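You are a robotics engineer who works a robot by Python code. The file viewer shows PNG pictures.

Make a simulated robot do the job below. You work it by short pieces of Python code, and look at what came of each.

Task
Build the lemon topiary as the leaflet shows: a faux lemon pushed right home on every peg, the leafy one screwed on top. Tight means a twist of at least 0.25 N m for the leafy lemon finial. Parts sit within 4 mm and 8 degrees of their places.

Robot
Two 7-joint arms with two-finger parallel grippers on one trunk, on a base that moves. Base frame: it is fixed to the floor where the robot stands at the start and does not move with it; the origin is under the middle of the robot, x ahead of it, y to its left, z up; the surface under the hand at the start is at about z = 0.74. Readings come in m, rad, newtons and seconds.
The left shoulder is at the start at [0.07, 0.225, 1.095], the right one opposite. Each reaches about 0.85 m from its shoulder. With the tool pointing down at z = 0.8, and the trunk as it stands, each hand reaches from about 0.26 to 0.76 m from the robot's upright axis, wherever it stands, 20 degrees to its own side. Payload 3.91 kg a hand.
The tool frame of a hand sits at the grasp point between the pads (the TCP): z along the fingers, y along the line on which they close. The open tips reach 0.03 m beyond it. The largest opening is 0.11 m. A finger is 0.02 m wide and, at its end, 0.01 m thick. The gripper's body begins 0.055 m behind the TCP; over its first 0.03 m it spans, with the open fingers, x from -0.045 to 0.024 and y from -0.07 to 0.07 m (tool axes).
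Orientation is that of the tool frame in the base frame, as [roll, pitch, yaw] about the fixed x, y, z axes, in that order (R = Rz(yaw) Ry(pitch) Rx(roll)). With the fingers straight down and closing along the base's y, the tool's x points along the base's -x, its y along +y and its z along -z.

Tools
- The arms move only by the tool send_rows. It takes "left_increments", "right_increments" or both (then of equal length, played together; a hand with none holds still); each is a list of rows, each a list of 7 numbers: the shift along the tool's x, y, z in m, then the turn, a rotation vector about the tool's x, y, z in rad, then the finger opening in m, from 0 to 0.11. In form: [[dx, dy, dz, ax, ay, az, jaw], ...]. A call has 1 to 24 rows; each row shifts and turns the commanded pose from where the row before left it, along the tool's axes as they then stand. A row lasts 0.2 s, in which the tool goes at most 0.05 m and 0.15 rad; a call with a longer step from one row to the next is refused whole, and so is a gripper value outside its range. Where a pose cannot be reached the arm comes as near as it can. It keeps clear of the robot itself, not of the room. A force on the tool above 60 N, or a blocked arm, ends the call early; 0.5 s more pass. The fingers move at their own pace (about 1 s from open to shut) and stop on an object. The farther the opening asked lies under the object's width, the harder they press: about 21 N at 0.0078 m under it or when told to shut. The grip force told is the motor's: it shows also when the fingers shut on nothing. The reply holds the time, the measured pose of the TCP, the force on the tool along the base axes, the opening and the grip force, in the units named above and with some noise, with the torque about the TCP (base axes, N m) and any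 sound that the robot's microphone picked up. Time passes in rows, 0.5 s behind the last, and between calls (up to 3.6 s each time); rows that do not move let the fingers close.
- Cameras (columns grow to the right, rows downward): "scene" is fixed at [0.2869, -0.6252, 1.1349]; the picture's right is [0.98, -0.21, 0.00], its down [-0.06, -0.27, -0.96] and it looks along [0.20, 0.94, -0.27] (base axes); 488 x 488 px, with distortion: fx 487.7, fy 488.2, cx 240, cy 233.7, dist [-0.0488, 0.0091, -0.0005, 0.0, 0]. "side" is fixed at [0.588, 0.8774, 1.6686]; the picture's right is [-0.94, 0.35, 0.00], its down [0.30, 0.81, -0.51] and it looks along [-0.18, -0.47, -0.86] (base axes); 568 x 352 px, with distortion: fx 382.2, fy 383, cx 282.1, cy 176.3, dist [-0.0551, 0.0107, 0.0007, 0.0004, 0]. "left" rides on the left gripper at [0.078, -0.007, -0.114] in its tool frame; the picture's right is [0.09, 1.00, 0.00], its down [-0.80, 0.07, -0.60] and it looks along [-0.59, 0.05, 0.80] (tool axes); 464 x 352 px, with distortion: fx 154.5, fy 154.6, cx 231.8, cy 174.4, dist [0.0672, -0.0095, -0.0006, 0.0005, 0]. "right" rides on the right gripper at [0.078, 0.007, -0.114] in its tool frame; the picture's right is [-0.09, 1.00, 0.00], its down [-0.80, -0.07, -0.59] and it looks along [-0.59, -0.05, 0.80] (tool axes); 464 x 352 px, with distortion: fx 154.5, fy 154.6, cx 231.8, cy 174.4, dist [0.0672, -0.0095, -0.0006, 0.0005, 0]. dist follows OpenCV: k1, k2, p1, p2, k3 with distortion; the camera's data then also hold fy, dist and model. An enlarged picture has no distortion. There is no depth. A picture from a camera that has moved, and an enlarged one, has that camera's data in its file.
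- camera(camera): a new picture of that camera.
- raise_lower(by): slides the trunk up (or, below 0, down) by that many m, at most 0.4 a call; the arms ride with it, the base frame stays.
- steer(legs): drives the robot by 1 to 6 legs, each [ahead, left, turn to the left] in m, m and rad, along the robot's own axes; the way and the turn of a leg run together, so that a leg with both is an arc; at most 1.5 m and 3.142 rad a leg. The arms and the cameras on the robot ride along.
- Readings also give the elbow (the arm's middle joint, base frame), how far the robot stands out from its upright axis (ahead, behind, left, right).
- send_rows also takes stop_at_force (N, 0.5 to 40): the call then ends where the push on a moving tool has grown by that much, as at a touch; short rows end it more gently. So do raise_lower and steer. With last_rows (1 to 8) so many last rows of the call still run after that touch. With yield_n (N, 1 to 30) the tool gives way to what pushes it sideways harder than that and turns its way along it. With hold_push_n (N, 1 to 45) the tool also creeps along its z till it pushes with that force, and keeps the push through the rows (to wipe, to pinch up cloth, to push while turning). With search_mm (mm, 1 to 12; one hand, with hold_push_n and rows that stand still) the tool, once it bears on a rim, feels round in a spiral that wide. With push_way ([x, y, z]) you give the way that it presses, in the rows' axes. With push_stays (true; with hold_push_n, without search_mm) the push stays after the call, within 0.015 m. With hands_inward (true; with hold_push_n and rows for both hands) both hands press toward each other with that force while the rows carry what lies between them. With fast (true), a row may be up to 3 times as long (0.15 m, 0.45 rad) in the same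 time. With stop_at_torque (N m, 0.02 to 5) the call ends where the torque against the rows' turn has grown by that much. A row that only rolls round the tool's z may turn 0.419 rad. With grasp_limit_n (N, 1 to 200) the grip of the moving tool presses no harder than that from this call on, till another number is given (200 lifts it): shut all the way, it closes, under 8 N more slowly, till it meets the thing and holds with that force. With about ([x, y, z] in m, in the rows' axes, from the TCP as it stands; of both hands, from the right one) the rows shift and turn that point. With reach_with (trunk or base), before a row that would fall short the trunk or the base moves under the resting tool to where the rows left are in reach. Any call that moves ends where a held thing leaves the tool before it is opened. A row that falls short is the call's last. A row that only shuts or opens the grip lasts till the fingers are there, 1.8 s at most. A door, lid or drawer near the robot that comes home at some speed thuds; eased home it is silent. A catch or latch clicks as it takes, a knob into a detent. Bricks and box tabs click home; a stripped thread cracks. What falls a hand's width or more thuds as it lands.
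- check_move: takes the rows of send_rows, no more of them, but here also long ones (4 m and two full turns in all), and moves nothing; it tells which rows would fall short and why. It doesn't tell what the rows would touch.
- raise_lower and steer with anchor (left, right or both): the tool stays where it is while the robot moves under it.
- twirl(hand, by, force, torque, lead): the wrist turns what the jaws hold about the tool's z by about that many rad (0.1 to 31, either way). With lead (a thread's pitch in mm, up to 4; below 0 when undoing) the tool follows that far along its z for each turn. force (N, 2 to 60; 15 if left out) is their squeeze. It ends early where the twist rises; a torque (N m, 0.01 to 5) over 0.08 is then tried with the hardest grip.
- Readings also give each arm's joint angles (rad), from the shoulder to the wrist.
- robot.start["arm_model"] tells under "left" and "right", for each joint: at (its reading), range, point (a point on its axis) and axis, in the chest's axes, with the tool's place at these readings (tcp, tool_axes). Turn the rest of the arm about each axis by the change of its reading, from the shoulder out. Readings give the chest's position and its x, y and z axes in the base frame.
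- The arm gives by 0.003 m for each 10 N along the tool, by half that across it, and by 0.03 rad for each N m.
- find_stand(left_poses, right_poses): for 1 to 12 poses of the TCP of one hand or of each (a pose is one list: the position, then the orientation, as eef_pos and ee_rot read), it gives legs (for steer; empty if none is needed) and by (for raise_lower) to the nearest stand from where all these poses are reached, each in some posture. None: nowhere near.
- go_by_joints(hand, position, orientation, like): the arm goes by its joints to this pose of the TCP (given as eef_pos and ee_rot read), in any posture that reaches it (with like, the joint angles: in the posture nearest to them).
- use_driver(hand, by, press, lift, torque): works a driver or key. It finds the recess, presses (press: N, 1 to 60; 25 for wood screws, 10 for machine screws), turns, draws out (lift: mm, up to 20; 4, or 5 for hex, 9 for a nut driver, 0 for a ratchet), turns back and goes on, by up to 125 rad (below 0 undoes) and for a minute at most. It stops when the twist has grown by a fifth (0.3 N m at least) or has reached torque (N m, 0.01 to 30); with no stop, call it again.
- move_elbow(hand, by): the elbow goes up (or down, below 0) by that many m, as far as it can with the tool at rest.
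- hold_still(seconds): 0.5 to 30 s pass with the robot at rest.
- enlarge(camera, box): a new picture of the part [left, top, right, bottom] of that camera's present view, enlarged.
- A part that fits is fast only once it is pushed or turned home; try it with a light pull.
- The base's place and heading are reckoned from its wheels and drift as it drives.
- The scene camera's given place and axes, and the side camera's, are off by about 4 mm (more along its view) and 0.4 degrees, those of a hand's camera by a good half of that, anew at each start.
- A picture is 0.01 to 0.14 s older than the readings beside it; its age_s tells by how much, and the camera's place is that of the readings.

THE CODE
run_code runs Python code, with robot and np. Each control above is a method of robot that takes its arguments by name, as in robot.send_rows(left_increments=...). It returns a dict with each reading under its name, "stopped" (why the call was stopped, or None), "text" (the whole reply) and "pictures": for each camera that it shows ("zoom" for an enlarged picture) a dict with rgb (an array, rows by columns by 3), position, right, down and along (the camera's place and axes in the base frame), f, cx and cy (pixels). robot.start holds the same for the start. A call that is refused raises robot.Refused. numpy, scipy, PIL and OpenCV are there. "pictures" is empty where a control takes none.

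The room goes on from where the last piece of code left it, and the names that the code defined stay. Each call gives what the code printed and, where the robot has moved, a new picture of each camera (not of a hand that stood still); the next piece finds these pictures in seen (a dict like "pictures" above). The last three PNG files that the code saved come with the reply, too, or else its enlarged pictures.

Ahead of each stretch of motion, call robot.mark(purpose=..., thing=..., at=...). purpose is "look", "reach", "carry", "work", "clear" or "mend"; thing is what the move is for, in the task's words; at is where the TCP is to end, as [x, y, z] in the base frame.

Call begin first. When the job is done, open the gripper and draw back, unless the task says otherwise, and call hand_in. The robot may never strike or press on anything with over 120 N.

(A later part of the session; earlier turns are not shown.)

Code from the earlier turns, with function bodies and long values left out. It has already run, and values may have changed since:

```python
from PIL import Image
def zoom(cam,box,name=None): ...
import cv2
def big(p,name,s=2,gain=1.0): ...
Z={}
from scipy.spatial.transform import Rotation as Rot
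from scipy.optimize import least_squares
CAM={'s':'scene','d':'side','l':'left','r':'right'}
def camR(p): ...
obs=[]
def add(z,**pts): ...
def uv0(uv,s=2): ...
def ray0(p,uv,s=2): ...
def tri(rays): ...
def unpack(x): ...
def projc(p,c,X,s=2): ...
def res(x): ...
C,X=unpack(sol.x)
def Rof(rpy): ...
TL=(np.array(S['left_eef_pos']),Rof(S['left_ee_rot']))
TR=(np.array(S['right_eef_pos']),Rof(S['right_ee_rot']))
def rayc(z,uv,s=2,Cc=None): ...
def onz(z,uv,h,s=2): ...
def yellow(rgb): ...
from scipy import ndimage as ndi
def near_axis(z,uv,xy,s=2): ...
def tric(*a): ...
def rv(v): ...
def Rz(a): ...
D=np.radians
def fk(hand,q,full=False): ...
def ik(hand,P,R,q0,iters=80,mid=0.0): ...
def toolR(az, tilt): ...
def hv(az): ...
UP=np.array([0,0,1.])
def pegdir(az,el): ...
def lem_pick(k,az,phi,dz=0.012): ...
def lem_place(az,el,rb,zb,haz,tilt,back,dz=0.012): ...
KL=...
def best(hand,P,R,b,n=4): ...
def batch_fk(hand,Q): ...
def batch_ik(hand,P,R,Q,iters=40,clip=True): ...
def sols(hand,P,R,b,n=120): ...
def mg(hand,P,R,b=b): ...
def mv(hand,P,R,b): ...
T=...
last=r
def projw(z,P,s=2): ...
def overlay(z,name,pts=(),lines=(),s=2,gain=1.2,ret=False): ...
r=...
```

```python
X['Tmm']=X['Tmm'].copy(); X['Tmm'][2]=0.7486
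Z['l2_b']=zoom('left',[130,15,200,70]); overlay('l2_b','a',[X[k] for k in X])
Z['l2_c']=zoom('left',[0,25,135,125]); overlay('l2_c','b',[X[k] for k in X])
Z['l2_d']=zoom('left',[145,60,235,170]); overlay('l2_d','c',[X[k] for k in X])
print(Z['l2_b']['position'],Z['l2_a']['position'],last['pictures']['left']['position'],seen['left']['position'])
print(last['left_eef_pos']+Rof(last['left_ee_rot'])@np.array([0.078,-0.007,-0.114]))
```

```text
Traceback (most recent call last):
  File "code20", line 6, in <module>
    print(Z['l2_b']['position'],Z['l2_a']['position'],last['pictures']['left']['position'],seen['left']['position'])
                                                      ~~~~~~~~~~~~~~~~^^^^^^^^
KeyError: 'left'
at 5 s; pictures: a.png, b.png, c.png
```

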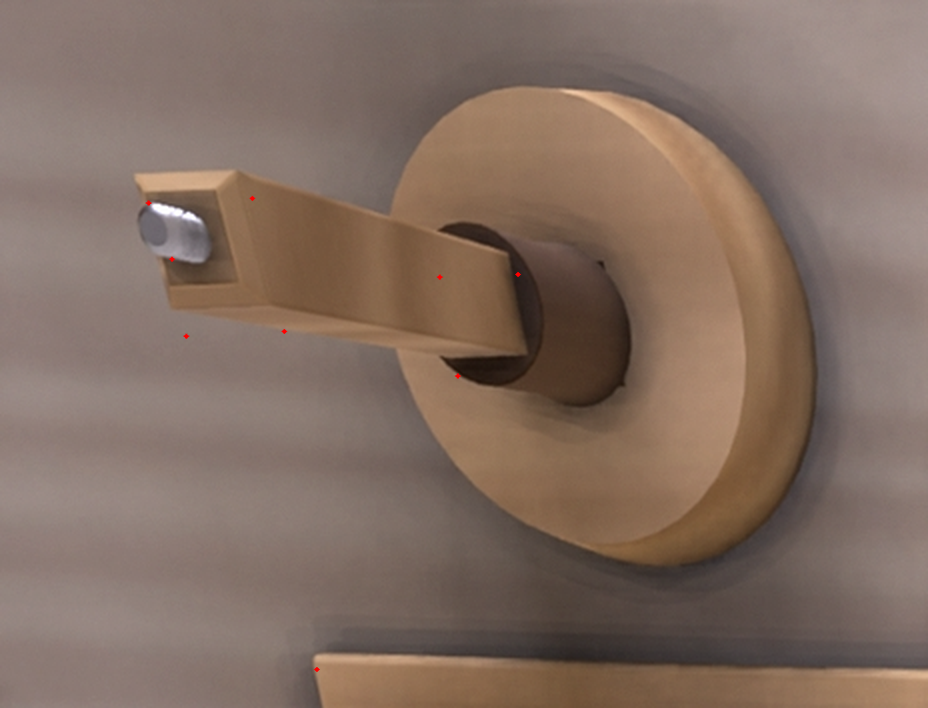

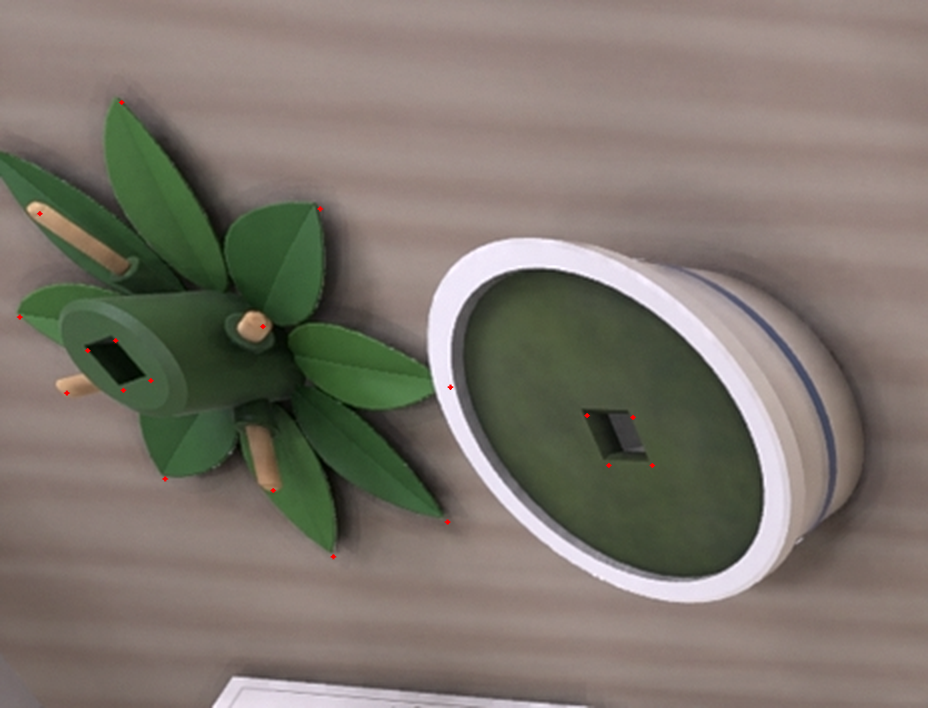

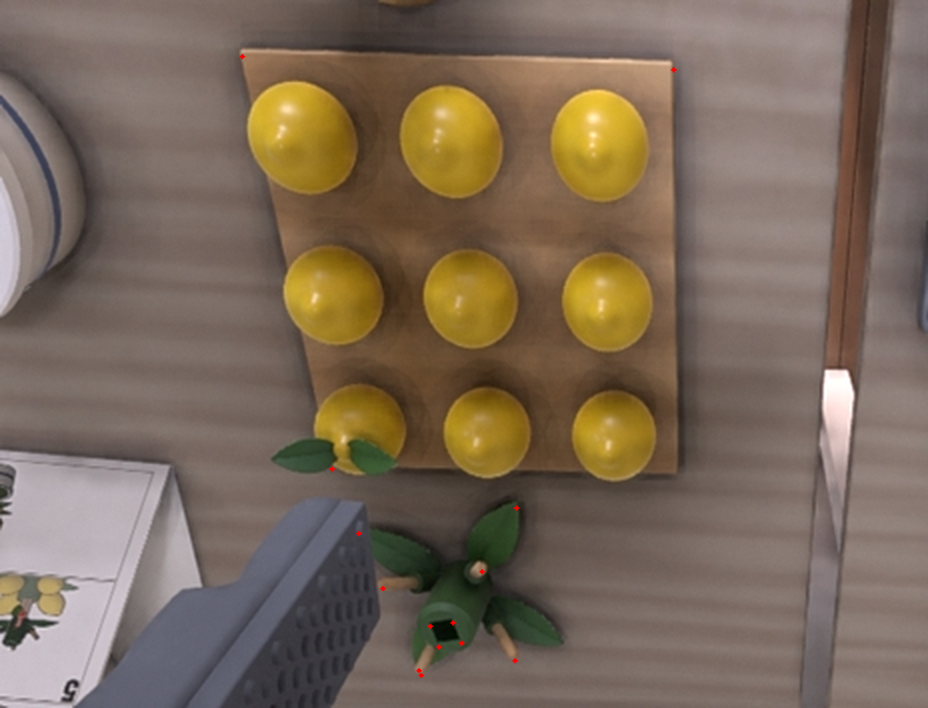

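```python
def pnp(items,cam):
    def f(c): return np.concatenate([projc(Z[z],c,X[k])-np.array(uv) for z,k,uv in items])
    s=least_squares(f,C[cam],x_scale=0.001,loss='soft_l1',f_scale=1.5)
    p=Z[items[0][0]]; Rc=camR(p)
    dpos=Rc@(s.x[:3]-C[cam][:3]); drot=Rc@(s.x[3:]-C[cam][3:])
    print(cam,'true-minus-read pos',dpos,'rot',drot,'rms',np.sqrt(np.mean(s.fun**2)))
    return s.x
itL=[('l2_b','tip',(153,227)),('l2_b','Smm',(135,174)),('l2_b','Smp',(238,171)),('l2_b','Spp',(270,305)),('l2_b','Spm',(172,307)),('l2_b','Bmp',(507,253)),('l2_b','Tmm',(314,657)),
('l2_c','L0',(118,96)),('l2_c','L1',(317,203)),('l2_c','L3',(443,517)),('l2_c','L4',(330,552)),('l2_c','L6',(18,312)),('l2_c','Hmm',(582,409)),('l2_c','Hmp',(628,411)),('l2_c','Hpp',(648,460)),('l2_c','Hpm',(605,459)),('l2_c','cB',(112,336)),('l2_c','cD',(120,386)),
('l2_d','Tmm',(241,50)),('l2_d','Tmp',(672,62)),('l2_d','MB',(516,501))]
itR=[('r2_a','L0',(179,115)),('r2_a','L1',(344,188)),('r2_a','L2',(430,357)),('r2_a','L3',(398,505)),('r2_a','L4',(283,564)),('r2_a','L5',(141,511)),('r2_a','L6',(42,365)),('r2_a','L7',(50,196)),('r2_a','Hmm',(686,323)),('r2_a','Hmp',(734,315)),('r2_a','Hpp',(740,367)),('r2_a','Hpm',(695,375)),('r2_a','cB',(196,351)),('r2_a','cD',(192,403)),
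('r2_b','Tmm',(285,221)),('r2_b','Tmp',(631,157)),('r2_b','Tpm',(286,550)),('r2_b','MB',(422,558)),('r2_b','MA',(294,600))]
cl=pnp(itL,'l'); cr=pnp(itR,'r')
print(Z['l2_b']['position'],last['left_eef_pos']+Rof(last['left_ee_rot'])@np.array([0.078,-0.007,-0.114]))
print(Z['r2_b']['position'],last['right_eef_pos']+Rof(last['right_ee_rot'])@np.array([0.078,0.007,-0.114]))
for S_ in (robot.start,last):
  for h in ('left','right'):
    p,R=fk(h,np.array(S_[h+'_joint angles'])); A=np.array(S_['chest axes']).T
    print(h,'fk-read',S_['chest position']+A@p-S_[h+'_eef_pos'],Rot.from_matrix(A@R@Rof(S_[h+'_ee_rot']).T).as_rotvec())
print(robot.start['pictures']['left']['position'],TL[0]+TL[1]@np.array([0.078,-0.007,-0.114]))
print(robot.start['pictures']['right']['position'],TR[0]+TR[1]@np.array([0.078,0.007,-0.114]))
```

```text
l true-minus-read pos [ 0.0041  0.0021 -0.0008] rot [-0.002   0.0011 -0.0022] rms 1.2439801225845801
r true-minus-read pos [-0.0009  0.0002  0.0002] rot [ 0.0012 -0.0011 -0.0031] rms 0.6087414317677354
[0.3828 0.6883 1.421 ] [0.3839 0.687  1.4211]
[0.4483 0.2778 1.457 ] [0.4446 0.278  1.4571]
left fk-read [-0.0038 -0.0028  0.003 ] [-0.0001 -0.0033  0.0012]
right fk-read [-0.0053 -0.0016  0.0021] [ 0.0029 -0.0037 -0.0011]
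left fk-read [-0.004   0.0002  0.003 ] [ 0.004  -0.0038 -0.0018]
right fk-read [-0.0027 -0.0018  0.0015] [ 0.0015 -0.0032 -0.0011]
[0.3361 0.477  1.212 ] [0.335  0.4772 1.212 ]
[0.3975 0.0648 1.2477] [0.397  0.0652 1.2472]
at 5 s; pictures: none, as the robot has not moved
```

```python
for i in range(4):
    r=robot.hold_still(seconds=0.5)
    pl=robot.camera(camera='left')['pictures']['left']; pr=robot.camera(camera='right')['pictures']['right']
    print(r['clock'],r['left_eef_pos'],r['left_ee_rot'],r['right_eef_pos'],r['right_ee_rot'],r['robot x, y, heading'],r['chest position'])
    print('    ',pl['position'],pl['along'],pr['position'],pr['along'],r['left_wrist_force'],r['right_wrist_force'])
last=r
```

```text
5.9 [0.4611, 0.6937, 1.3084] [-3.14, -0.002, -3.139] [0.5242, 0.2675, 1.3425] [-3.138, -0.002, -3.137] [0.0508, 0.2068, -0.001] [0.0524, 0.2094, 1.3045]
     [0.3839 0.6878 1.421 ] [ 0.5907  0.0518 -0.8052] [0.4461 0.2751 1.4571] [ 0.5905 -0.0524 -0.8053] [-0.7, 0.0, 0.0] [-0.3, 0.1, -0.1]
6.5 [0.4601, 0.693, 1.3075] [-3.14, -0.002, -3.139] [0.5237, 0.267, 1.3429] [-3.141, -0.002, -3.136] [0.0508, 0.2068, -0.001] [0.0522, 0.2093, 1.3045]
     [0.3829 0.6853 1.4212] [ 0.5898  0.0534 -0.8058] [0.4494 0.2744 1.4568] [ 0.5913 -0.0509 -0.8048] [0.6, 0.0, -1.3] [0.2, 0.3, 0.3]
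7.0 [0.4607, 0.6936, 1.3069] [-3.14, -0.002, -3.139] [0.524, 0.2676, 1.3426] [-3.139, -0.002, -3.136] [0.0508, 0.2068, -0.001] [0.0524, 0.2098, 1.3045]
     [0.3834 0.6855 1.4213] [ 0.5904  0.0551 -0.8053] [0.4482 0.2739 1.4561] [ 0.5902 -0.0532 -0.8055] [-0.2, -0.1, 0.0] [-0.2, 0.2, -0.2]
7.5 [0.4608, 0.6936, 1.3069] [-3.14, -0.002, -3.139] [0.524, 0.2676, 1.3427] [-3.139, -0.002, -3.136] [0.0508, 0.2068, -0.001] [0.0525, 0.2098, 1.3045]
     [0.3834 0.6855 1.4213] [ 0.5905  0.055  -0.8052] [0.4483 0.2739 1.4562] [ 0.5903 -0.0531 -0.8054] [-0.5, 0.1, -0.6] [-0.8, -0.3, 0.6]
at 7 s; pictures: scene, side
```

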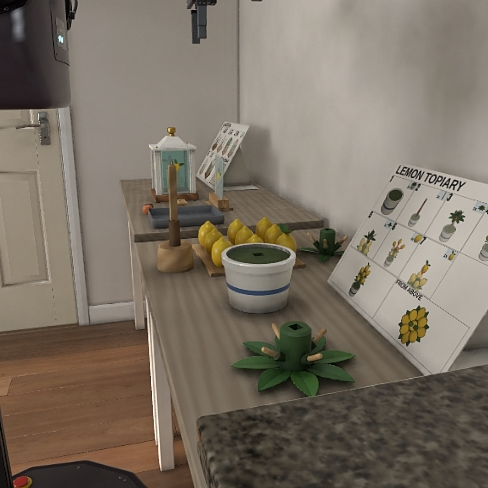

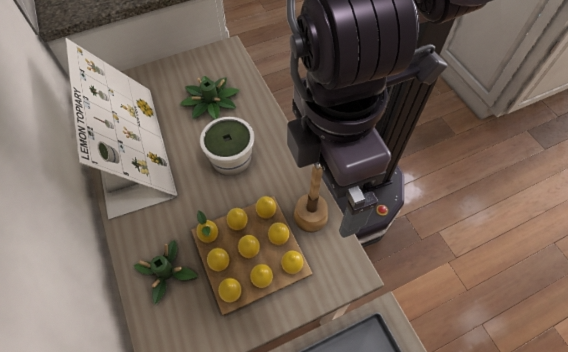

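```python
def nomcam(hand):
    s=1 if hand=='left' else -1; a=D(5.07)*s; p=D(36.4)
    right=np.array([np.sin(a),np.cos(a),0]); rad=np.array([np.cos(a),-np.sin(a),0])
    along=-np.sin(p)*rad+np.cos(p)*np.array([0,0,1.]); down=np.cross(along,right)
    return np.array([0.078,-0.0069*s,-0.114]),np.array([right,down,along]).T
def pose(r,h): return np.array(r[h+'_eef_pos'],float),Rof(r[h+'_ee_rot'])
def setcam(p,hand,T):
    t,Rc=nomcam(hand); p['position']=T[0]+T[1]@t; M=T[1]@Rc; p['right'],p['down'],p['along']=M.T; p['T']=T
def shot(name,cam,box):
    p=dict(zoom(cam,box))
    if cam in('left','right'): setcam(p,cam,pose(last,cam))
    Z[name]=p; return p
for z in ('l_stem','l_tray','l_pot'): Z[z]=dict(Z[z]); setcam(Z[z],'left',TL)
for z in ('r_c1','r_pot','r_tray'): Z[z]=dict(Z[z]); setcam(Z[z],'right',TR)
shot('l3_b','left',[130,15,200,70]); shot('l3_c','left',[0,25,135,125]); shot('l3_d','left',[145,60,235,170])
overlay('l3_b','a');overlay('l3_c','b');overlay('l3_d','c')
```

```text
at 7 s; pictures: a.png, b.png, c.png
```

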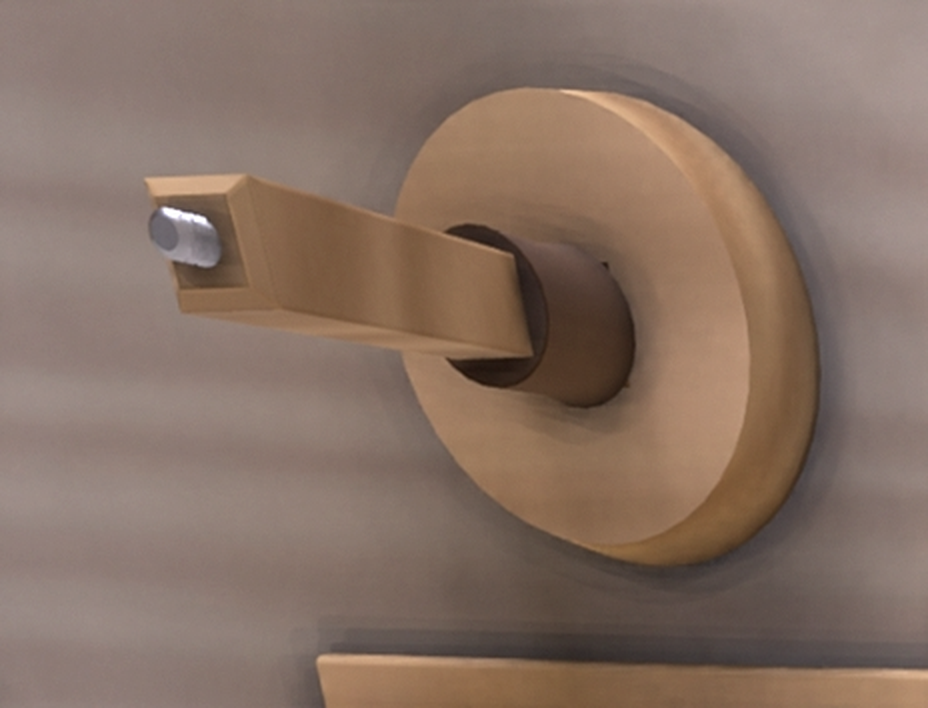

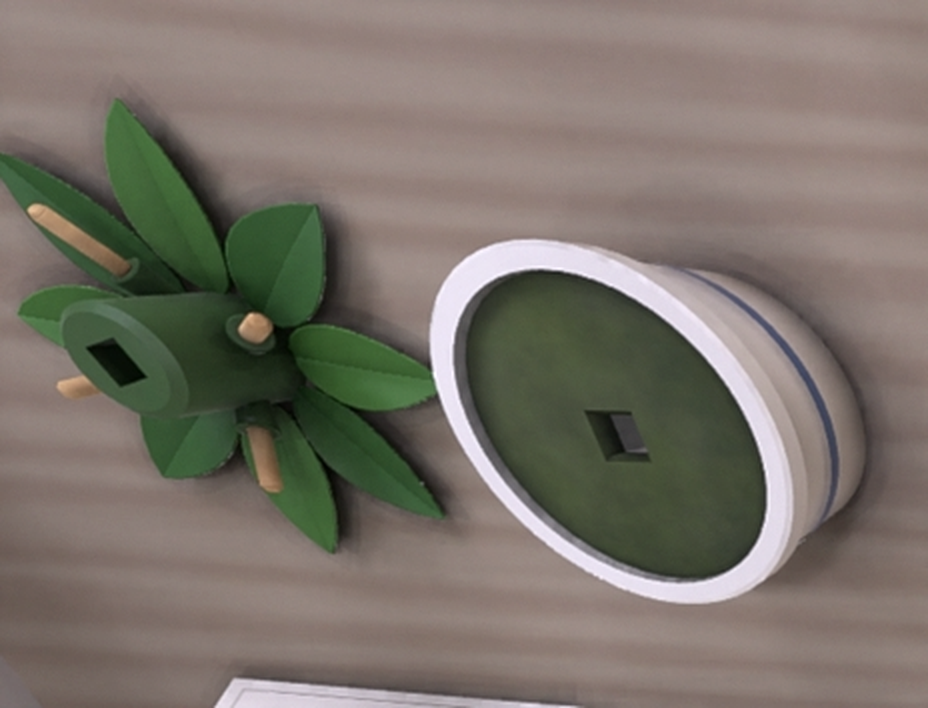

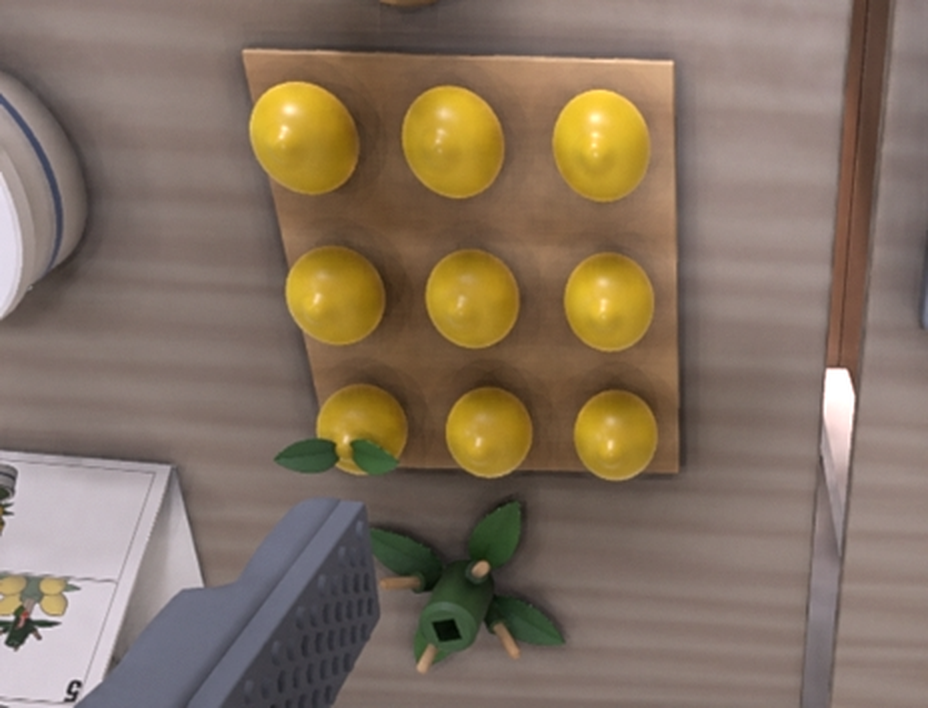

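```python
shot('r3_a','right',[135,45,255,120]); shot('r3_b','right',[260,0,360,150]); shot('d3_f','side',[320,175,400,245])
overlay('r3_a','a');overlay('r3_b','b')
def finger_pts(T,op):
    return [T[0]+T[1]@np.array([x,s*(op/2+t),0.03]) for x in(-0.01,0.01) for s in(-1,1) for t in(0,0.01)]
overlay('d3_f','c',finger_pts(pose(last,'left'),0.11),gain=1.8)
```

```text
at 7 s; pictures: a.png, b.png, c.png
```

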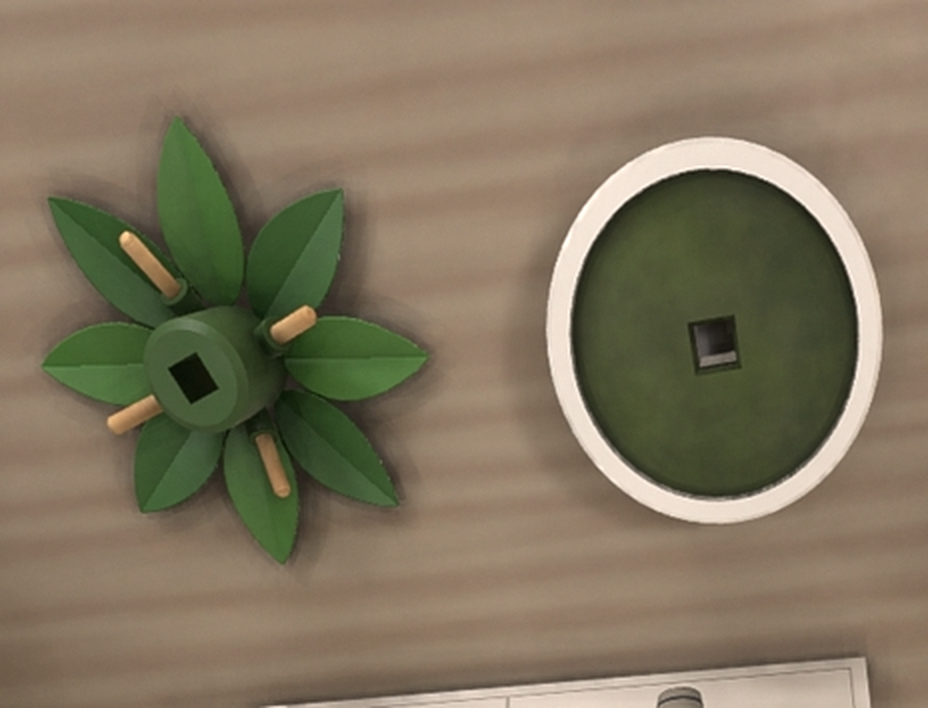

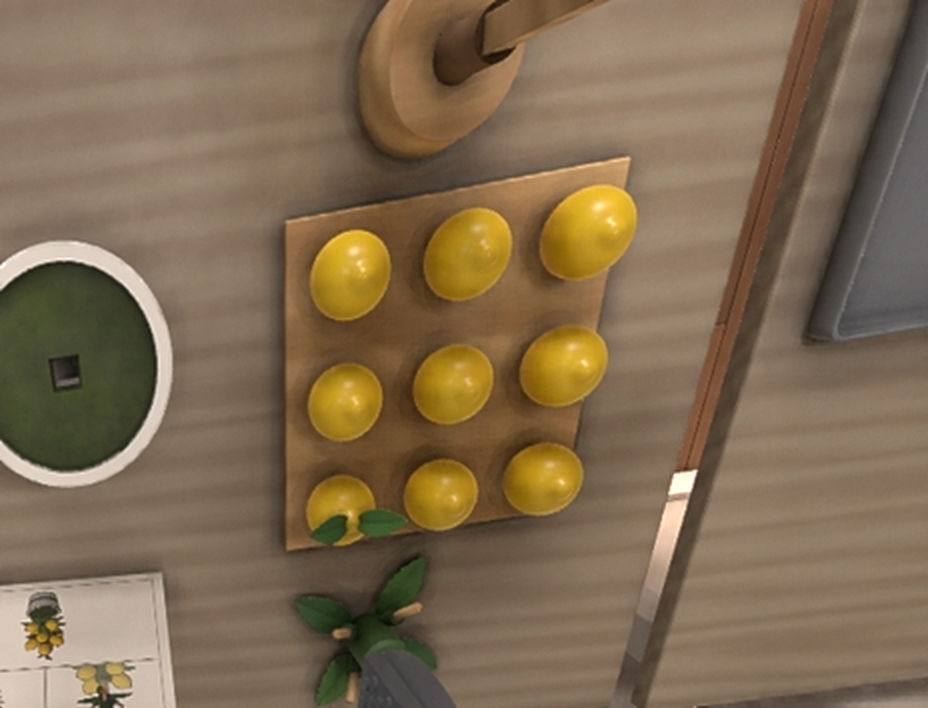

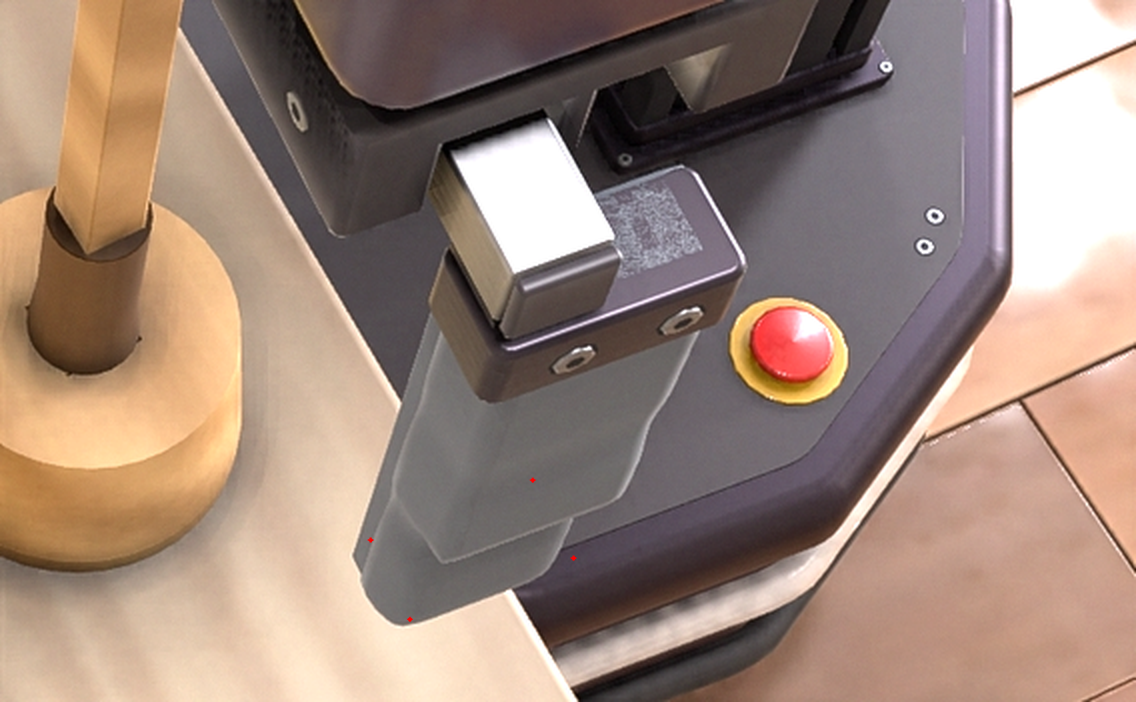

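```python
add('l3_b',tip=(163,232),Smm=(145,178),Smp=(247,174),Spp=(279,308),Spm=(182,311),Bmp=(513,254),Tmm=(317,657))
add('l3_c',L0=(118,98),L1=(317,204),L3=(445,519),L4=(332,553),L6=(18,313),Hmm=(584,410),Hmp=(631,412),Hpp=(651,461),Hpm=(607,461),cB=(113,338),cD=(121,387),cA=(86,348),cC=(147,378))
add('l3_d',Tmm=(243,50),Tmp=(673,61),MB=(518,501),MC=(565,643))
add('r3_a',L0=(179,116),L1=(343,188),L2=(430,356),L3=(398,505),L4=(283,564),L5=(141,512),L6=(42,366),L7=(49,197),Hmm=(687,322),Hmp=(736,314),Hpp=(741,366),Hpm=(696,375),cB=(196,352),cD=(192,403),cA=(168,367),cC=(219,387))
add('r3_b',Tmm=(285,220),Tmp=(631,156),Tpm=(286,550),MB=(423,556),MA=(295,599))
obs=[o for o in obs if not (o[0]=='r_tray' and o[1]=='Tmm')]
RD={'l0':TL,'r0':TR,'l1':pose(last,'left'),'r1':pose(last,'right')}
RDof={'l_stem':'l0','l_tray':'l0','l_pot':'l0','r_c1':'r0','r_pot':'r0','r_tray':'r0','l3_b':'l1','l3_c':'l1','l3_d':'l1','r3_a':'r1','r3_b':'r1'}
fobs=[('s_lh','l0',(0.01,0.055,0.03),(444,925)),('s_rh','r0',(0.01,0.055,0.03),(344,908)),('s_rh','r0',(-0.01,0.055,0.03),(446,908)),('d3_f','l1',(-0.01,0.055,0.03),(353,557)),
('l_tray','l0',(0.01,0.055,0.03),(723,355)),('l_tray','l0',(-0.01,0.055,0.03),(686,466)),('l_pot','l0',(0.01,-0.055,0.03),(826,436)),('l_pot','l0',(-0.01,-0.055,0.03),(851,612)),('r_tray','r0',(0.01,0.055,0.03),(147,477)),('r_tray','r0',(-0.01,0.055,0.03),(137,552))]
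Z0={k:dict(v) for k,v in Z.items()}
X['MC']=np.array([0.8045,0.59,0.746])
def bundle(verbose=True):
    names=sorted({k for _,k,_ in obs}); rds=list(RD)
    def un(x):
        Cc={c:x[6*i:6*i+6] for i,c in enumerate('sdlr')}; dr=x[24:27]; o=27
        N={k:x[o+6*i:o+6*i+6] for i,k in enumerate(rds)}; o+=6*len(rds)
        return Cc,dr,N,{k:x[o+3*i:o+3*i+3] for i,k in enumerate(names)}
    piv=np.array([0.05,0.21,0])
    def drift(dr,T): R=Rz(dr[2]); return piv+R@(T[0]-piv)+np.r_[dr[:2],0],R@T[1]
    def build(Cc,dr,N):
        TT={k:(RD[k][0]+N[k][:3],rv(N[k][3:])@RD[k][1]) for k in rds}
        TT={k:(drift(dr,T) if k[1:]=='0' else T) for k,T in TT.items()}
        cp={}
        for c in 'sd':
            p=robot.start['pictures'][CAM[c]]; R=camR(p); cp[c]=drift(dr,(p['position']+R@Cc[c][:3],R@rv(Cc[c][3:])))
        for k,T in TT.items():
            t,Rc=nomcam(CAM[k[0]]); c=Cc[k[0]]; cp[k]=(T[0]+T[1]@(t+Rc@c[:3]),T[1]@Rc@rv(c[3:]))
        return TT,cp
    def pj(z,cp,P):
        o,R=cp[RDof.get(z,z[0])]; p=Z[z]; q=(P-o)@R
        return (q[:2]/q[2]*p['f']+[p['cx'],p['cy']]+0.5)*2-0.5,p['f']*2/q[2]
    def f(x):
        Cc,dr,N,Xx=un(x); TT,cp=build(Cc,dr,N); r=[]
        for z,k,uv in obs:
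            u,sc=pj(z,cp,Xx[k]); r.append((u-uv)/np.hypot(1.0,0.0002*sc))
        for z,k,loc,uv in fobs:
            u,sc=pj(z,cp,TT[k][0]+TT[k][1]@np.array(loc)); r.append((u-uv)/np.hypot(1.0,0.0005*sc))
        for c in 'sdlr':
            sp,sr=((0.003,0.005) if c in 'sd' else (0.0015,0.003)); r+=[Cc[c][:3]/np.array([sp,sp,sp*1.5]),Cc[c][3:]/sr]
        for k in rds: r+=[N[k][:3]/0.0007,N[k][3:]/0.0015]
        r.append(dr/np.array([0.004,0.004,0.006]))
        return np.concatenate(r)
    x0=np.concatenate([C0[c] for c in 'sdlr']+[np.zeros(3+6*len(rds))]+[X[k] for k in names])
    s=least_squares(f,x0,loss='soft_l1',x_scale=0.001,max_nfev=25)
    Cc,dr,N,Xx=un(s.x); TT,cp=build(Cc,dr,N)
    if verbose:
        print('drift',dr,'cost',s.cost,len(s.fun))
        for c in Cc: print(c,Cc[c])
        for k in N: print(k,N[k])
        for z,k,loc,uv in fobs[-12:]:
            u,sc=pj(z,cp,TT[k][0]+TT[k][1]@np.array(loc)); print(z,np.round((u-uv)/sc*1000,1))
    out=dict(Cc)
    for c in 'sd':
        p=robot.start['pictures'][CAM[c]]; R=camR(p); out[c]=np.r_[R.T@(cp[c][0]-p['position']),Rot.from_matrix(R.T@cp[c][1]).as_rotvec()]
    return out,Xx
C0=dict(C); Xold=dict(X)
C,X=bundle()
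for k in ('tip','Hmm','Hpp','cA','eA','Tmm','Tmp','Tpm','L0'): print(k,X[k],X[k]-Xold[k])
```

```text
drift [-0.0006 -0.0023  0.0028] cost 73.96305126975315 397
s [ 0.0026 -0.0025 -0.0004  0.002  -0.0027  0.0054]
d [ 0.0007  0.0017 -0.003   0.0037 -0.0012  0.0039]
l [-0.      0.0004  0.0027 -0.001  -0.0022 -0.0009]
r [-0.0012 -0.0002 -0.0007 -0.0012  0.0021  0.0017]
l0 [ 0.0002 -0.0003  0.0004 -0.0001 -0.0003  0.0001]
r0 [-0.0003  0.0001 -0.0004  0.0006 -0.0007  0.0001]
l1 [ 0.     -0.0003  0.0001 -0.0005  0.0001 -0.0003]
r1 [-0.      0.0004 -0.0003  0.      0.0004 -0.    ]
s_lh [ 0.8 -0.1]
s_rh [ 0.7 -0.1]
s_rh [-0.9 -0.4]
d3_f [ 0.  -0.6]
l_tray [-0.1 -0.5]
l_tray [-0.2 -0.1]
l_pot [ 1.2 -0.4]
l_pot [1.2 0.4]
r_tray [-0.2 -0.4]
r_tray [-0.3  1.1]
tip [0.3676 0.5069 1.0007] [-0.0017 -0.0016 -0.0002]
Hmm [0.5018 0.2435 0.8405] [-0.0009 -0.0019 -0.0006]
Hpp [0.5203 0.265  0.8405] [-0.0007 -0.0016 -0.0006]
cA [ 0.5033 -0.0024  0.8046] [-0.0001 -0.0019 -0.0006]
eA [0.7561 0.507  0.8056] [-0.0016 -0.001  -0.0011]
Tmm [0.4397 0.418  0.7459] [-0.0016 -0.0014 -0.0027]
Tmp [0.4236 0.6521 0.7478] [-0.0023 -0.0019 -0.0007]
Tpm [0.6735 0.4337 0.7476] [-0.0014 -0.0014 -0.001 ]
L0 [0.4096 0.0142 0.7467] [-0.0003 -0.0021 -0.0005]
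at 7 s; pictures: none, as the robot has not moved
```

```python
cs=[]
for z in ('d_tray',):
    m=ndi.binary_fill_holes(ndi.binary_closing(yellow(Z[z]['rgb']),iterations=2)); lab,n=ndi.label(m)
print('lemon tips')
tipuv={(0,0):(297,464),(0,1):(238,395),(0,2):(182,334),(1,0):(564,443),(1,1):(488,376),(1,2):(421,317),(2,1):(729,358),(2,2):(649,300)}
dd={(0,0):(652.1,113.5),(1,0):(502.1,175),(0,1):(718.2,249.5),(1,1):(562.8,315.5),(2,1):(402.5,384),(0,2):(788.6,397),(1,2):(629.1,468.5),(2,2):(463.8,543)}
ll={(0,0):(271.2,174),(0,1):(470.8,179.5),(0,2):(668.2,183.4),(1,0):(274.2,354),(1,1):(453.6,358),(1,2):(631.7,362),(2,1):(439.3,505),(2,2):(601.6,507.5)}
def drift0(T): R=Rz(0.0028); piv=np.array([0.05,0.21,0]); return piv+R@(T[0]-piv)+np.array([-0.0006,-0.0023,0]),R@T[1]
for z in ('l_stem','l_tray','l_pot'): setcam(Z[z],'left',drift0(TL))
for z in ('r_c1','r_pot','r_tray'): setcam(Z[z],'right',drift0(TR))
A=[];B=[]
for k in dd:
    P=tric(('d_tray',dd[k]),('l_tray',ll[k])); print(k,P,near_axis('s_lem',tipuv[k],P[:2])); A.append(P[:2]);B.append((k[0]-1,k[1]-1))
A=np.array(A);B=np.array(B)
sg=least_squares(lambda x:(x[:2]+B@(x[2]*Rz(x[3])[:2,:2].T)-A).ravel(),[0.55,0.54,0.08,0.06]); print(sg.x,np.degrees(sg.x[3]),np.abs(sg.fun).max())
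LEM={(i,j):sg.x[:2]+np.array([i-1,j-1])@(sg.x[2]*Rz(sg.x[3])[:2,:2].T) for i in range(3) for j in range(3)}
def sq(keys):
    P=np.array([X[k] for k in keys]); c=P.mean(0); v=P[:,:2]-c[:2]; a=np.angle(np.sum(-(v[:,0]+1j*v[:,1])**4))/4
    return c,np.degrees(a),np.linalg.norm(v,axis=1).mean()*2**.5
pot,potyaw,w=sq(['Hmm','Hmp','Hpm','Hpp']); print('pot',pot,potyaw,w)
stem,stemyaw,w=sq(['Smm','Smp','Spm','Spp']); print('stem',stem,stemyaw,w)
c1,c1yaw,w=sq(['cA','cB','cC','cD']); print('c1',c1,c1yaw,w,sq(['L0','L2','L4','L6']),sq(['L1','L3','L5','L7']),sq(['P0','P1','P2','P3']))
c2,c2yaw,w=sq(['eA','eB','eC','eD']); print('c2',c2,c2yaw,w,sq(['MA','MB','MC','MD']),sq(['QA','QB','QC','QD']))

from scipy.spatial.transform import Slerp
def path(T0,wps,v=0.04,w=0.13,blend=0.03,acc=3.0,nmin=2):
    """T0=(P,R); wps=[(P,R),...]; smooth path through them with eased ends. Returns function of u in 0..1 and row count."""
    Ts=[T0]+list(wps); Ps=np.array([t[0] for t in Ts]); Rs=Rot.from_matrix(np.array([t[1] for t in Ts]))
    vs=np.broadcast_to(v,len(wps))
    L=np.array([max(np.linalg.norm(Ps[i+1]-Ps[i])/vs[i],(Rs[i].inv()*Rs[i+1]).magnitude()/w,1e-3) for i in range(len(wps))])
    s=np.r_[0,np.cumsum(L)]; n=600; g=np.linspace(0,s[-1],n)
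    P=np.stack([np.interp(g,s,Ps[:,i]) for i in range(3)],1); Q=Slerp(s,Rs)(np.clip(g,0,s[-1])).as_quat()
    for i in range(1,n):
        if Q[i]@Q[i-1]<0: Q[i]*=-1
    if len(wps)>1 and blend>0:
        k=max(1,int(min(blend/0.04,L.min()*0.8)/s[-1]*n))
        def sm(A):
            B=np.r_[2*A[0]-A[k:0:-1],A,2*A[-1]-A[-2:-k-2:-1]]
            return ndi.uniform_filter1d(B,2*k+1,axis=0)[k:-k]
        P=sm(P);Q=sm(Q)
    tot=s[-1]; ta=min(acc,np.sqrt(acc*tot)); vp=ta/acc; TT=tot/vp+ta
    def at(u):
        t=np.clip(u,0,1)*TT
        d=0.5*vp*t*t/ta if t<ta else (tot-0.5*vp*(TT-t)**2/ta if t>TT-ta else vp*(t-ta/2))
        p=np.array([np.interp(d,g,P[:,i]) for i in range(3)]); q=np.array([np.interp(d,g,Q[:,i]) for i in range(4)])
        return p,Rot.from_quat(q).as_matrix()
    return at,max(nmin,int(np.ceil(TT)))
def rows_of(T0,at,n,jaw):
    rows=[];P,R=T0
    for i in range(1,n+1):
        p,r=at(i/n); j=jaw(i/n) if callable(jaw) else jaw
        rows.append([float(a) for a in np.r_[R.T@(p-P),Rot.from_matrix(R.T@r).as_rotvec(),j]]); P,R=p,r
    return rows
def plan(hand,wps,jaw,n=None,**kw):
    T0=pose(last,hand); at,m=path(T0,wps,**kw); return rows_of(T0,at,max(n or 0,m),jaw)
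def show(r,hands=('left','right')):
    if r.get('stopped'): print('STOPPED:',r['stopped'])
    for h in hands:
        P,R=pose(r,h); print(h,'P',P,'z',R[:,2],'xaz',round(np.degrees(np.arctan2(R[1,0],R[0,0])),1),'F',r[h+'_wrist_force'],'T',r[h+'_wrist_torque'],'op',r[h+'_opening'],'grip',r[h+'_finger_force'],'q',np.round(r[h+'_joint angles'],2))
    known=('clock','left_','right_','trunk travel','robot x','stands out','chest ')
    for l in r['text'].split('\n'):
        if not l.startswith(known): print('  >',l)
    print('  t',r['clock'],'chest z',r['chest position'][2])
def send(left=None,right=None,**kw):
    global last
    n=max(len(left or []),len(right or []))
    for i in range(0,n,24):
        a={}
        if left: a['left_increments']=left[i:i+24]
        if right: a['right_increments']=right[i:i+24]
        last=robot.send_rows(**a,**kw)
        if last['stopped']: break
    show(last); return last
def chk(left=None,right=None):
    a={}
    if left: a['left_increments']=left[:24]
    if right: a['right_increments']=right[:24]
    r=robot.check_move(**a); print('check:',len(left or right),r['text']); return r
bnow=lambda:(last['chest position'][0],last['chest position'][1],0,last['chest position'][2]-1.0944)
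Tpre=(np.r_[stem[:2],1.05],toolR(stemyaw,0))
Q,m,pts=sols('left',*Tpre,bnow(),300); o=np.argsort(-m)[:5]; print(np.round(Q[o],2),m[o])
a=(Q[:,1]<1.57); qg=Q[a][np.argmax(m[a])]; q0=np.array(last['left_joint angles']); print(qg,m[a].max())
for u in np.linspace(0,1,9):
    p,R,pts,_=fk('left',q0+(qg-q0)*u,True); print(round(u,2),p+last['chest position'],R[:,2],R[:,0],'elbow',pts[3]+last['chest position'])
```

```text
lemon tips
(0, 0) [0.4742 0.4578 0.781 ] (np.float64(0.8209269056896833), np.float64(0.0011033898136862297))
(1, 0) [0.5544 0.463  0.7801] (np.float64(0.8206523318256331), np.float64(0.0008722261201367543))
(0, 1) [0.4687 0.5381 0.7822] (np.float64(0.8208279333451604), np.float64(0.0002476754484130831))
(1, 1) [0.5489 0.5431 0.781 ] (np.float64(0.8207457549488493), np.float64(0.0005403987923813707))
(2, 1) [0.6292 0.5483 0.7805] (np.float64(0.820482071871061), np.float64(0.0011839357940387216))
(0, 2) [0.4635 0.6177 0.7814] (np.float64(0.8208809467964779), np.float64(0.0008721167380142706))
(1, 2) [0.5434 0.6231 0.7811] (np.float64(0.8207207046888911), np.float64(0.00020619771096604212))
(2, 2) [0.6234 0.6285 0.7803] (np.float64(0.820756687084258), np.float64(0.0007465632068737959))
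[0.5489 0.5431 0.0802 0.0667] 3.821665961555312 0.0002973733247362276
pot [0.5112 0.2543 0.8404] 3.8362235716842465 0.02012610851466929
stem [0.3676 0.5071 0.9842] 7.116177723242274 0.015825275644172764
c1 [0.5083 0.0081 0.8046] 19.57251395857881 0.016359699157134484 (array([0.5083, 0.0081, 0.7467]), np.float64(41.49093674215366), np.float64(0.13982501209472323)) (array([0.5082, 0.0079, 0.7465]), np.float64(-3.439169184829617), np.float64(0.13996802973061634)) (array([0.5081, 0.0082, 0.7842]), np.float64(-26.03462369668247), np.float64(0.08302362131444437))
c2 [0.762  0.5173 0.8056] 16.23042727826815 0.016519915042239555 (array([0.7623, 0.5173, 0.7443]), np.float64(15.700703926452912), np.float64(0.11697892435702542)) (array([0.762 , 0.5175, 0.7924]), np.float64(15.97118856179013), np.float64(0.07141377969006973))
[[-0.48  1.9   0.41  2.4  -1.29  0.13 -0.46]
 [-0.47  1.91  0.4   2.4  -1.28  0.13 -0.46]
 [-0.47  1.91  0.39  2.4  -1.28  0.13 -0.46]
 [-0.44  1.94  0.35  2.4  -1.25  0.14 -0.45]
 [-0.43  1.94  0.33  2.4  -1.24  0.14 -0.45]] [0.117  0.1165 0.116  0.1138 0.113 ]
[ 2.4293  1.3436 -2.4598  2.3857 -1.4162  0.0898 -0.4787] 0.04984429060854856
0.0 [0.458  0.6892 1.3137] [ 0.0052  0.003  -1.    ] [-1.     -0.0006 -0.0052] elbow [0.1689 0.6048 1.5466]
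0.12 [0.3786 0.755  1.279 ] [ 0.0467 -0.0528 -0.9975] [-0.9936  0.1006 -0.0518] elbow [0.0962 0.6435 1.5183]
0.25 [0.3276 0.7665 1.2075] [ 0.0637 -0.1696 -0.9835] [-0.95    0.2917 -0.1119] elbow [0.0469 0.6761 1.4663]
0.38 [0.3154 0.7313 1.1308] [ 0.0553 -0.2998 -0.9524] [-0.8053  0.5506 -0.2201] elbow [0.0282 0.7015 1.4044]
0.5 [0.3302 0.6666 1.0743] [ 0.0159 -0.3931 -0.9194] [-0.4978  0.7943 -0.3482] elbow [0.0399 0.7194 1.3484]
0.62 [0.3516 0.5943 1.0456] [-0.0406 -0.4126 -0.91  ] [-0.0377  0.9108 -0.4112] elbow [0.0742 0.7297 1.3112]
0.75 [0.3656 0.5353 1.0378] [-0.0799 -0.3444 -0.9355] [ 0.4595  0.8201 -0.3411] elbow [0.1187 0.7331 1.3006]
0.88 [0.3695 0.5043 1.0406] [-0.0689 -0.198  -0.9778] [ 0.8338  0.5268 -0.1654] elbow [0.1592 0.7301 1.3176]
1.0 [0.3676 0.5071 1.05  ] [ 0. -0. -1.] [0.9923 0.1239 0.    ] elbow [0.1826 0.7218 1.3566]
at 7 s; pictures: none, as the robot has not moved
```

```python
def rpy(R): return [float(a) for a in Rot.from_matrix(R).as_euler('xyz')]
def bestA(hand,P,R):
    Q,m,pts=sols(hand,P,R,bnow(),300); a=(Q[:,1]<1.57)&(Q[:,2]<0.5)
    return (Q[a][np.argmax(m[a])],m[a].max()) if a.any() else (None,-1)
for P in ([0.3676,0.5071,0.957],[0.3676,0.5071,1.02],[0.38,0.485,1.07],[0.385,0.49,1.07],[0.4,0.45,1.05],[0.44,0.38,1.07]): print(P,bestA('left',np.array(P),toolR(7.1,0)))
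Pp=np.array([0.385,0.49,1.07]); qg,m=bestA('left',Pp,toolR(7.1,0))
for u in np.linspace(0.5,1,6):
    p,R,pts,_=fk('left',q0+(qg-q0)*u,True); print(round(u,2),p+last['chest position'],R[:,2])
if m>0.04:
    robot.mark(purpose='reach',thing='stem',at=[0.368,0.507,0.957])
    last=robot.go_by_joints(hand='left',position=[float(a) for a in Pp],orientation=rpy(toolR(7.1,0)),like=[float(a) for a in qg]); show(last)
```

```text
[0.3676, 0.5071, 0.957] (array([ 1.9099,  1.3247, -2.2949,  2.2645, -1.2113, -0.1797, -0.5701]), np.float64(0.248778044474665))
[0.3676, 0.5071, 1.02] (array([ 2.2786,  1.3445, -2.429 ,  2.357 , -1.3524, -0.0067, -0.5005]), np.float64(0.11367488476175702))
[0.38, 0.485, 1.07] (array([ 2.4737,  1.195 , -2.4546,  2.3824, -1.3448,  0.1921, -0.3764]), np.float64(0.1110446505204492))
[0.385, 0.49, 1.07] (array([ 2.4772,  1.1982, -2.4639,  2.3599, -1.3469,  0.1923, -0.403 ]), np.float64(0.10172223091335963))
[0.4, 0.45, 1.05] (array([ 2.2409,  1.0421, -2.302 ,  2.3177, -1.2578,  0.1499, -0.2685]), np.float64(0.19555591485161283))
[0.44, 0.38, 1.07] (array([ 2.2294,  0.7163, -2.2348,  2.1785, -1.1349,  0.2888, -0.0854]), np.float64(0.3308481048402232))
0.5 [0.3585 0.6396 1.0778] [ 0.0387 -0.4681 -0.8828]
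0.6 [0.3769 0.576  1.0597] [-0.0183 -0.4869 -0.8733]
0.7 [0.3881 0.5218 1.055 ] [-0.0681 -0.4427 -0.8941]
0.8 [0.3909 0.4864 1.0567] [-0.0874 -0.3379 -0.9371]
0.9 [0.3887 0.4756 1.0613] [-0.0634 -0.1844 -0.9808]
1.0 [0.385 0.49  1.07 ] [ 0. -0. -1.]
left P [0.3847 0.4891 1.0695] z [-0.0048 -0.0022 -1.    ] xaz 7.0 F [0.0, 0.4, 0.0] T [-0.02, 0.0, -0.03] op 0.1101 grip 0.0 q [ 2.41  1.22 -2.36  2.37 -1.4   0.2  -0.39]
right P [0.524  0.2674 1.3426] z [-0.002  -0.0026 -1.    ] xaz -179.7 F [-0.2, 0.6, 0.3] T [0.0, 0.0, 0.0] op 0.1098 grip 0.0 q [ 2.78 -0.21 -2.44  1.32 -0.49  1.4  -2.9 ]
  t 13.6 chest z 1.3031
at 14 s; pictures: scene, left, side
```

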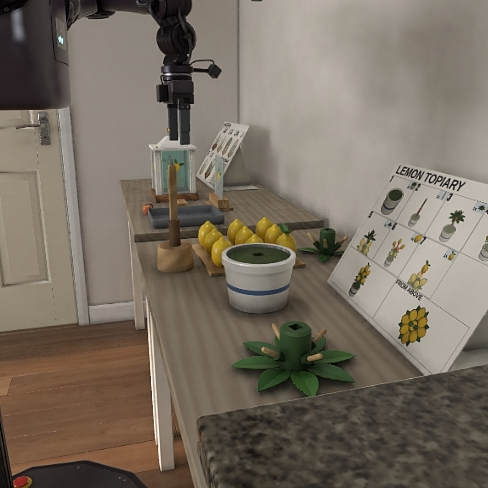

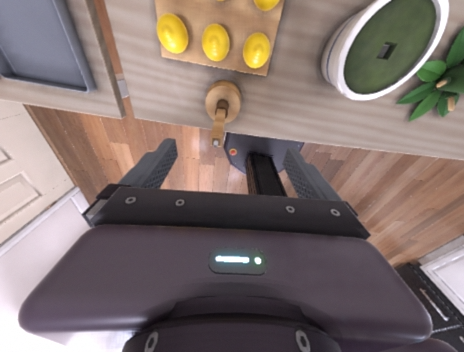

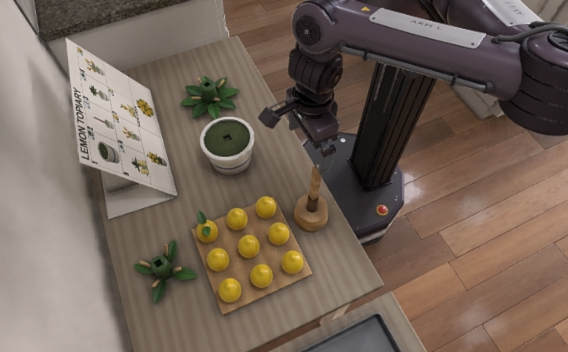

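```python
allp=lambda:[X[k] for k in X]
shot('l4_a','left',[180,55,280,155]); overlay('l4_a','a',allp())
shot('l4_b','left',[340,10,464,125]); overlay('l4_b','b',allp())
shot('s4','scene',[140,110,220,190]); overlay('s4','c',finger_pts(pose(last,'left'),0.11)+allp(),gain=1.8)
Tg=(np.r_[stem[:2],0.957],toolR(stemyaw,0))
L=plan('left',[(np.r_[stem[:2],1.02],Tg[1]),Tg],lambda u:0.11-0.075*min(1,u*1.3),v=0.03)
Rc1=toolR(64.2,50); G1=np.r_[c1[:2],0.7925]; Tc1=(G1-0.017*Rc1[:,2],Rc1)
Rr=plan('right',[(np.array([0.47,0.03,1.05]),toolR(95,35)),(Tc1[0]-0.03*Rc1[:,2]+UP*0.06,Rc1)],0.08,v=0.045)
print(len(L),len(Rr)); chk(left=L); chk(right=Rr)
```

```text
7 20
check: 7 every row is in reach
check: 20 every row is in reach
at 14 s; pictures: scene, side, a.png, b.png, c.png
```

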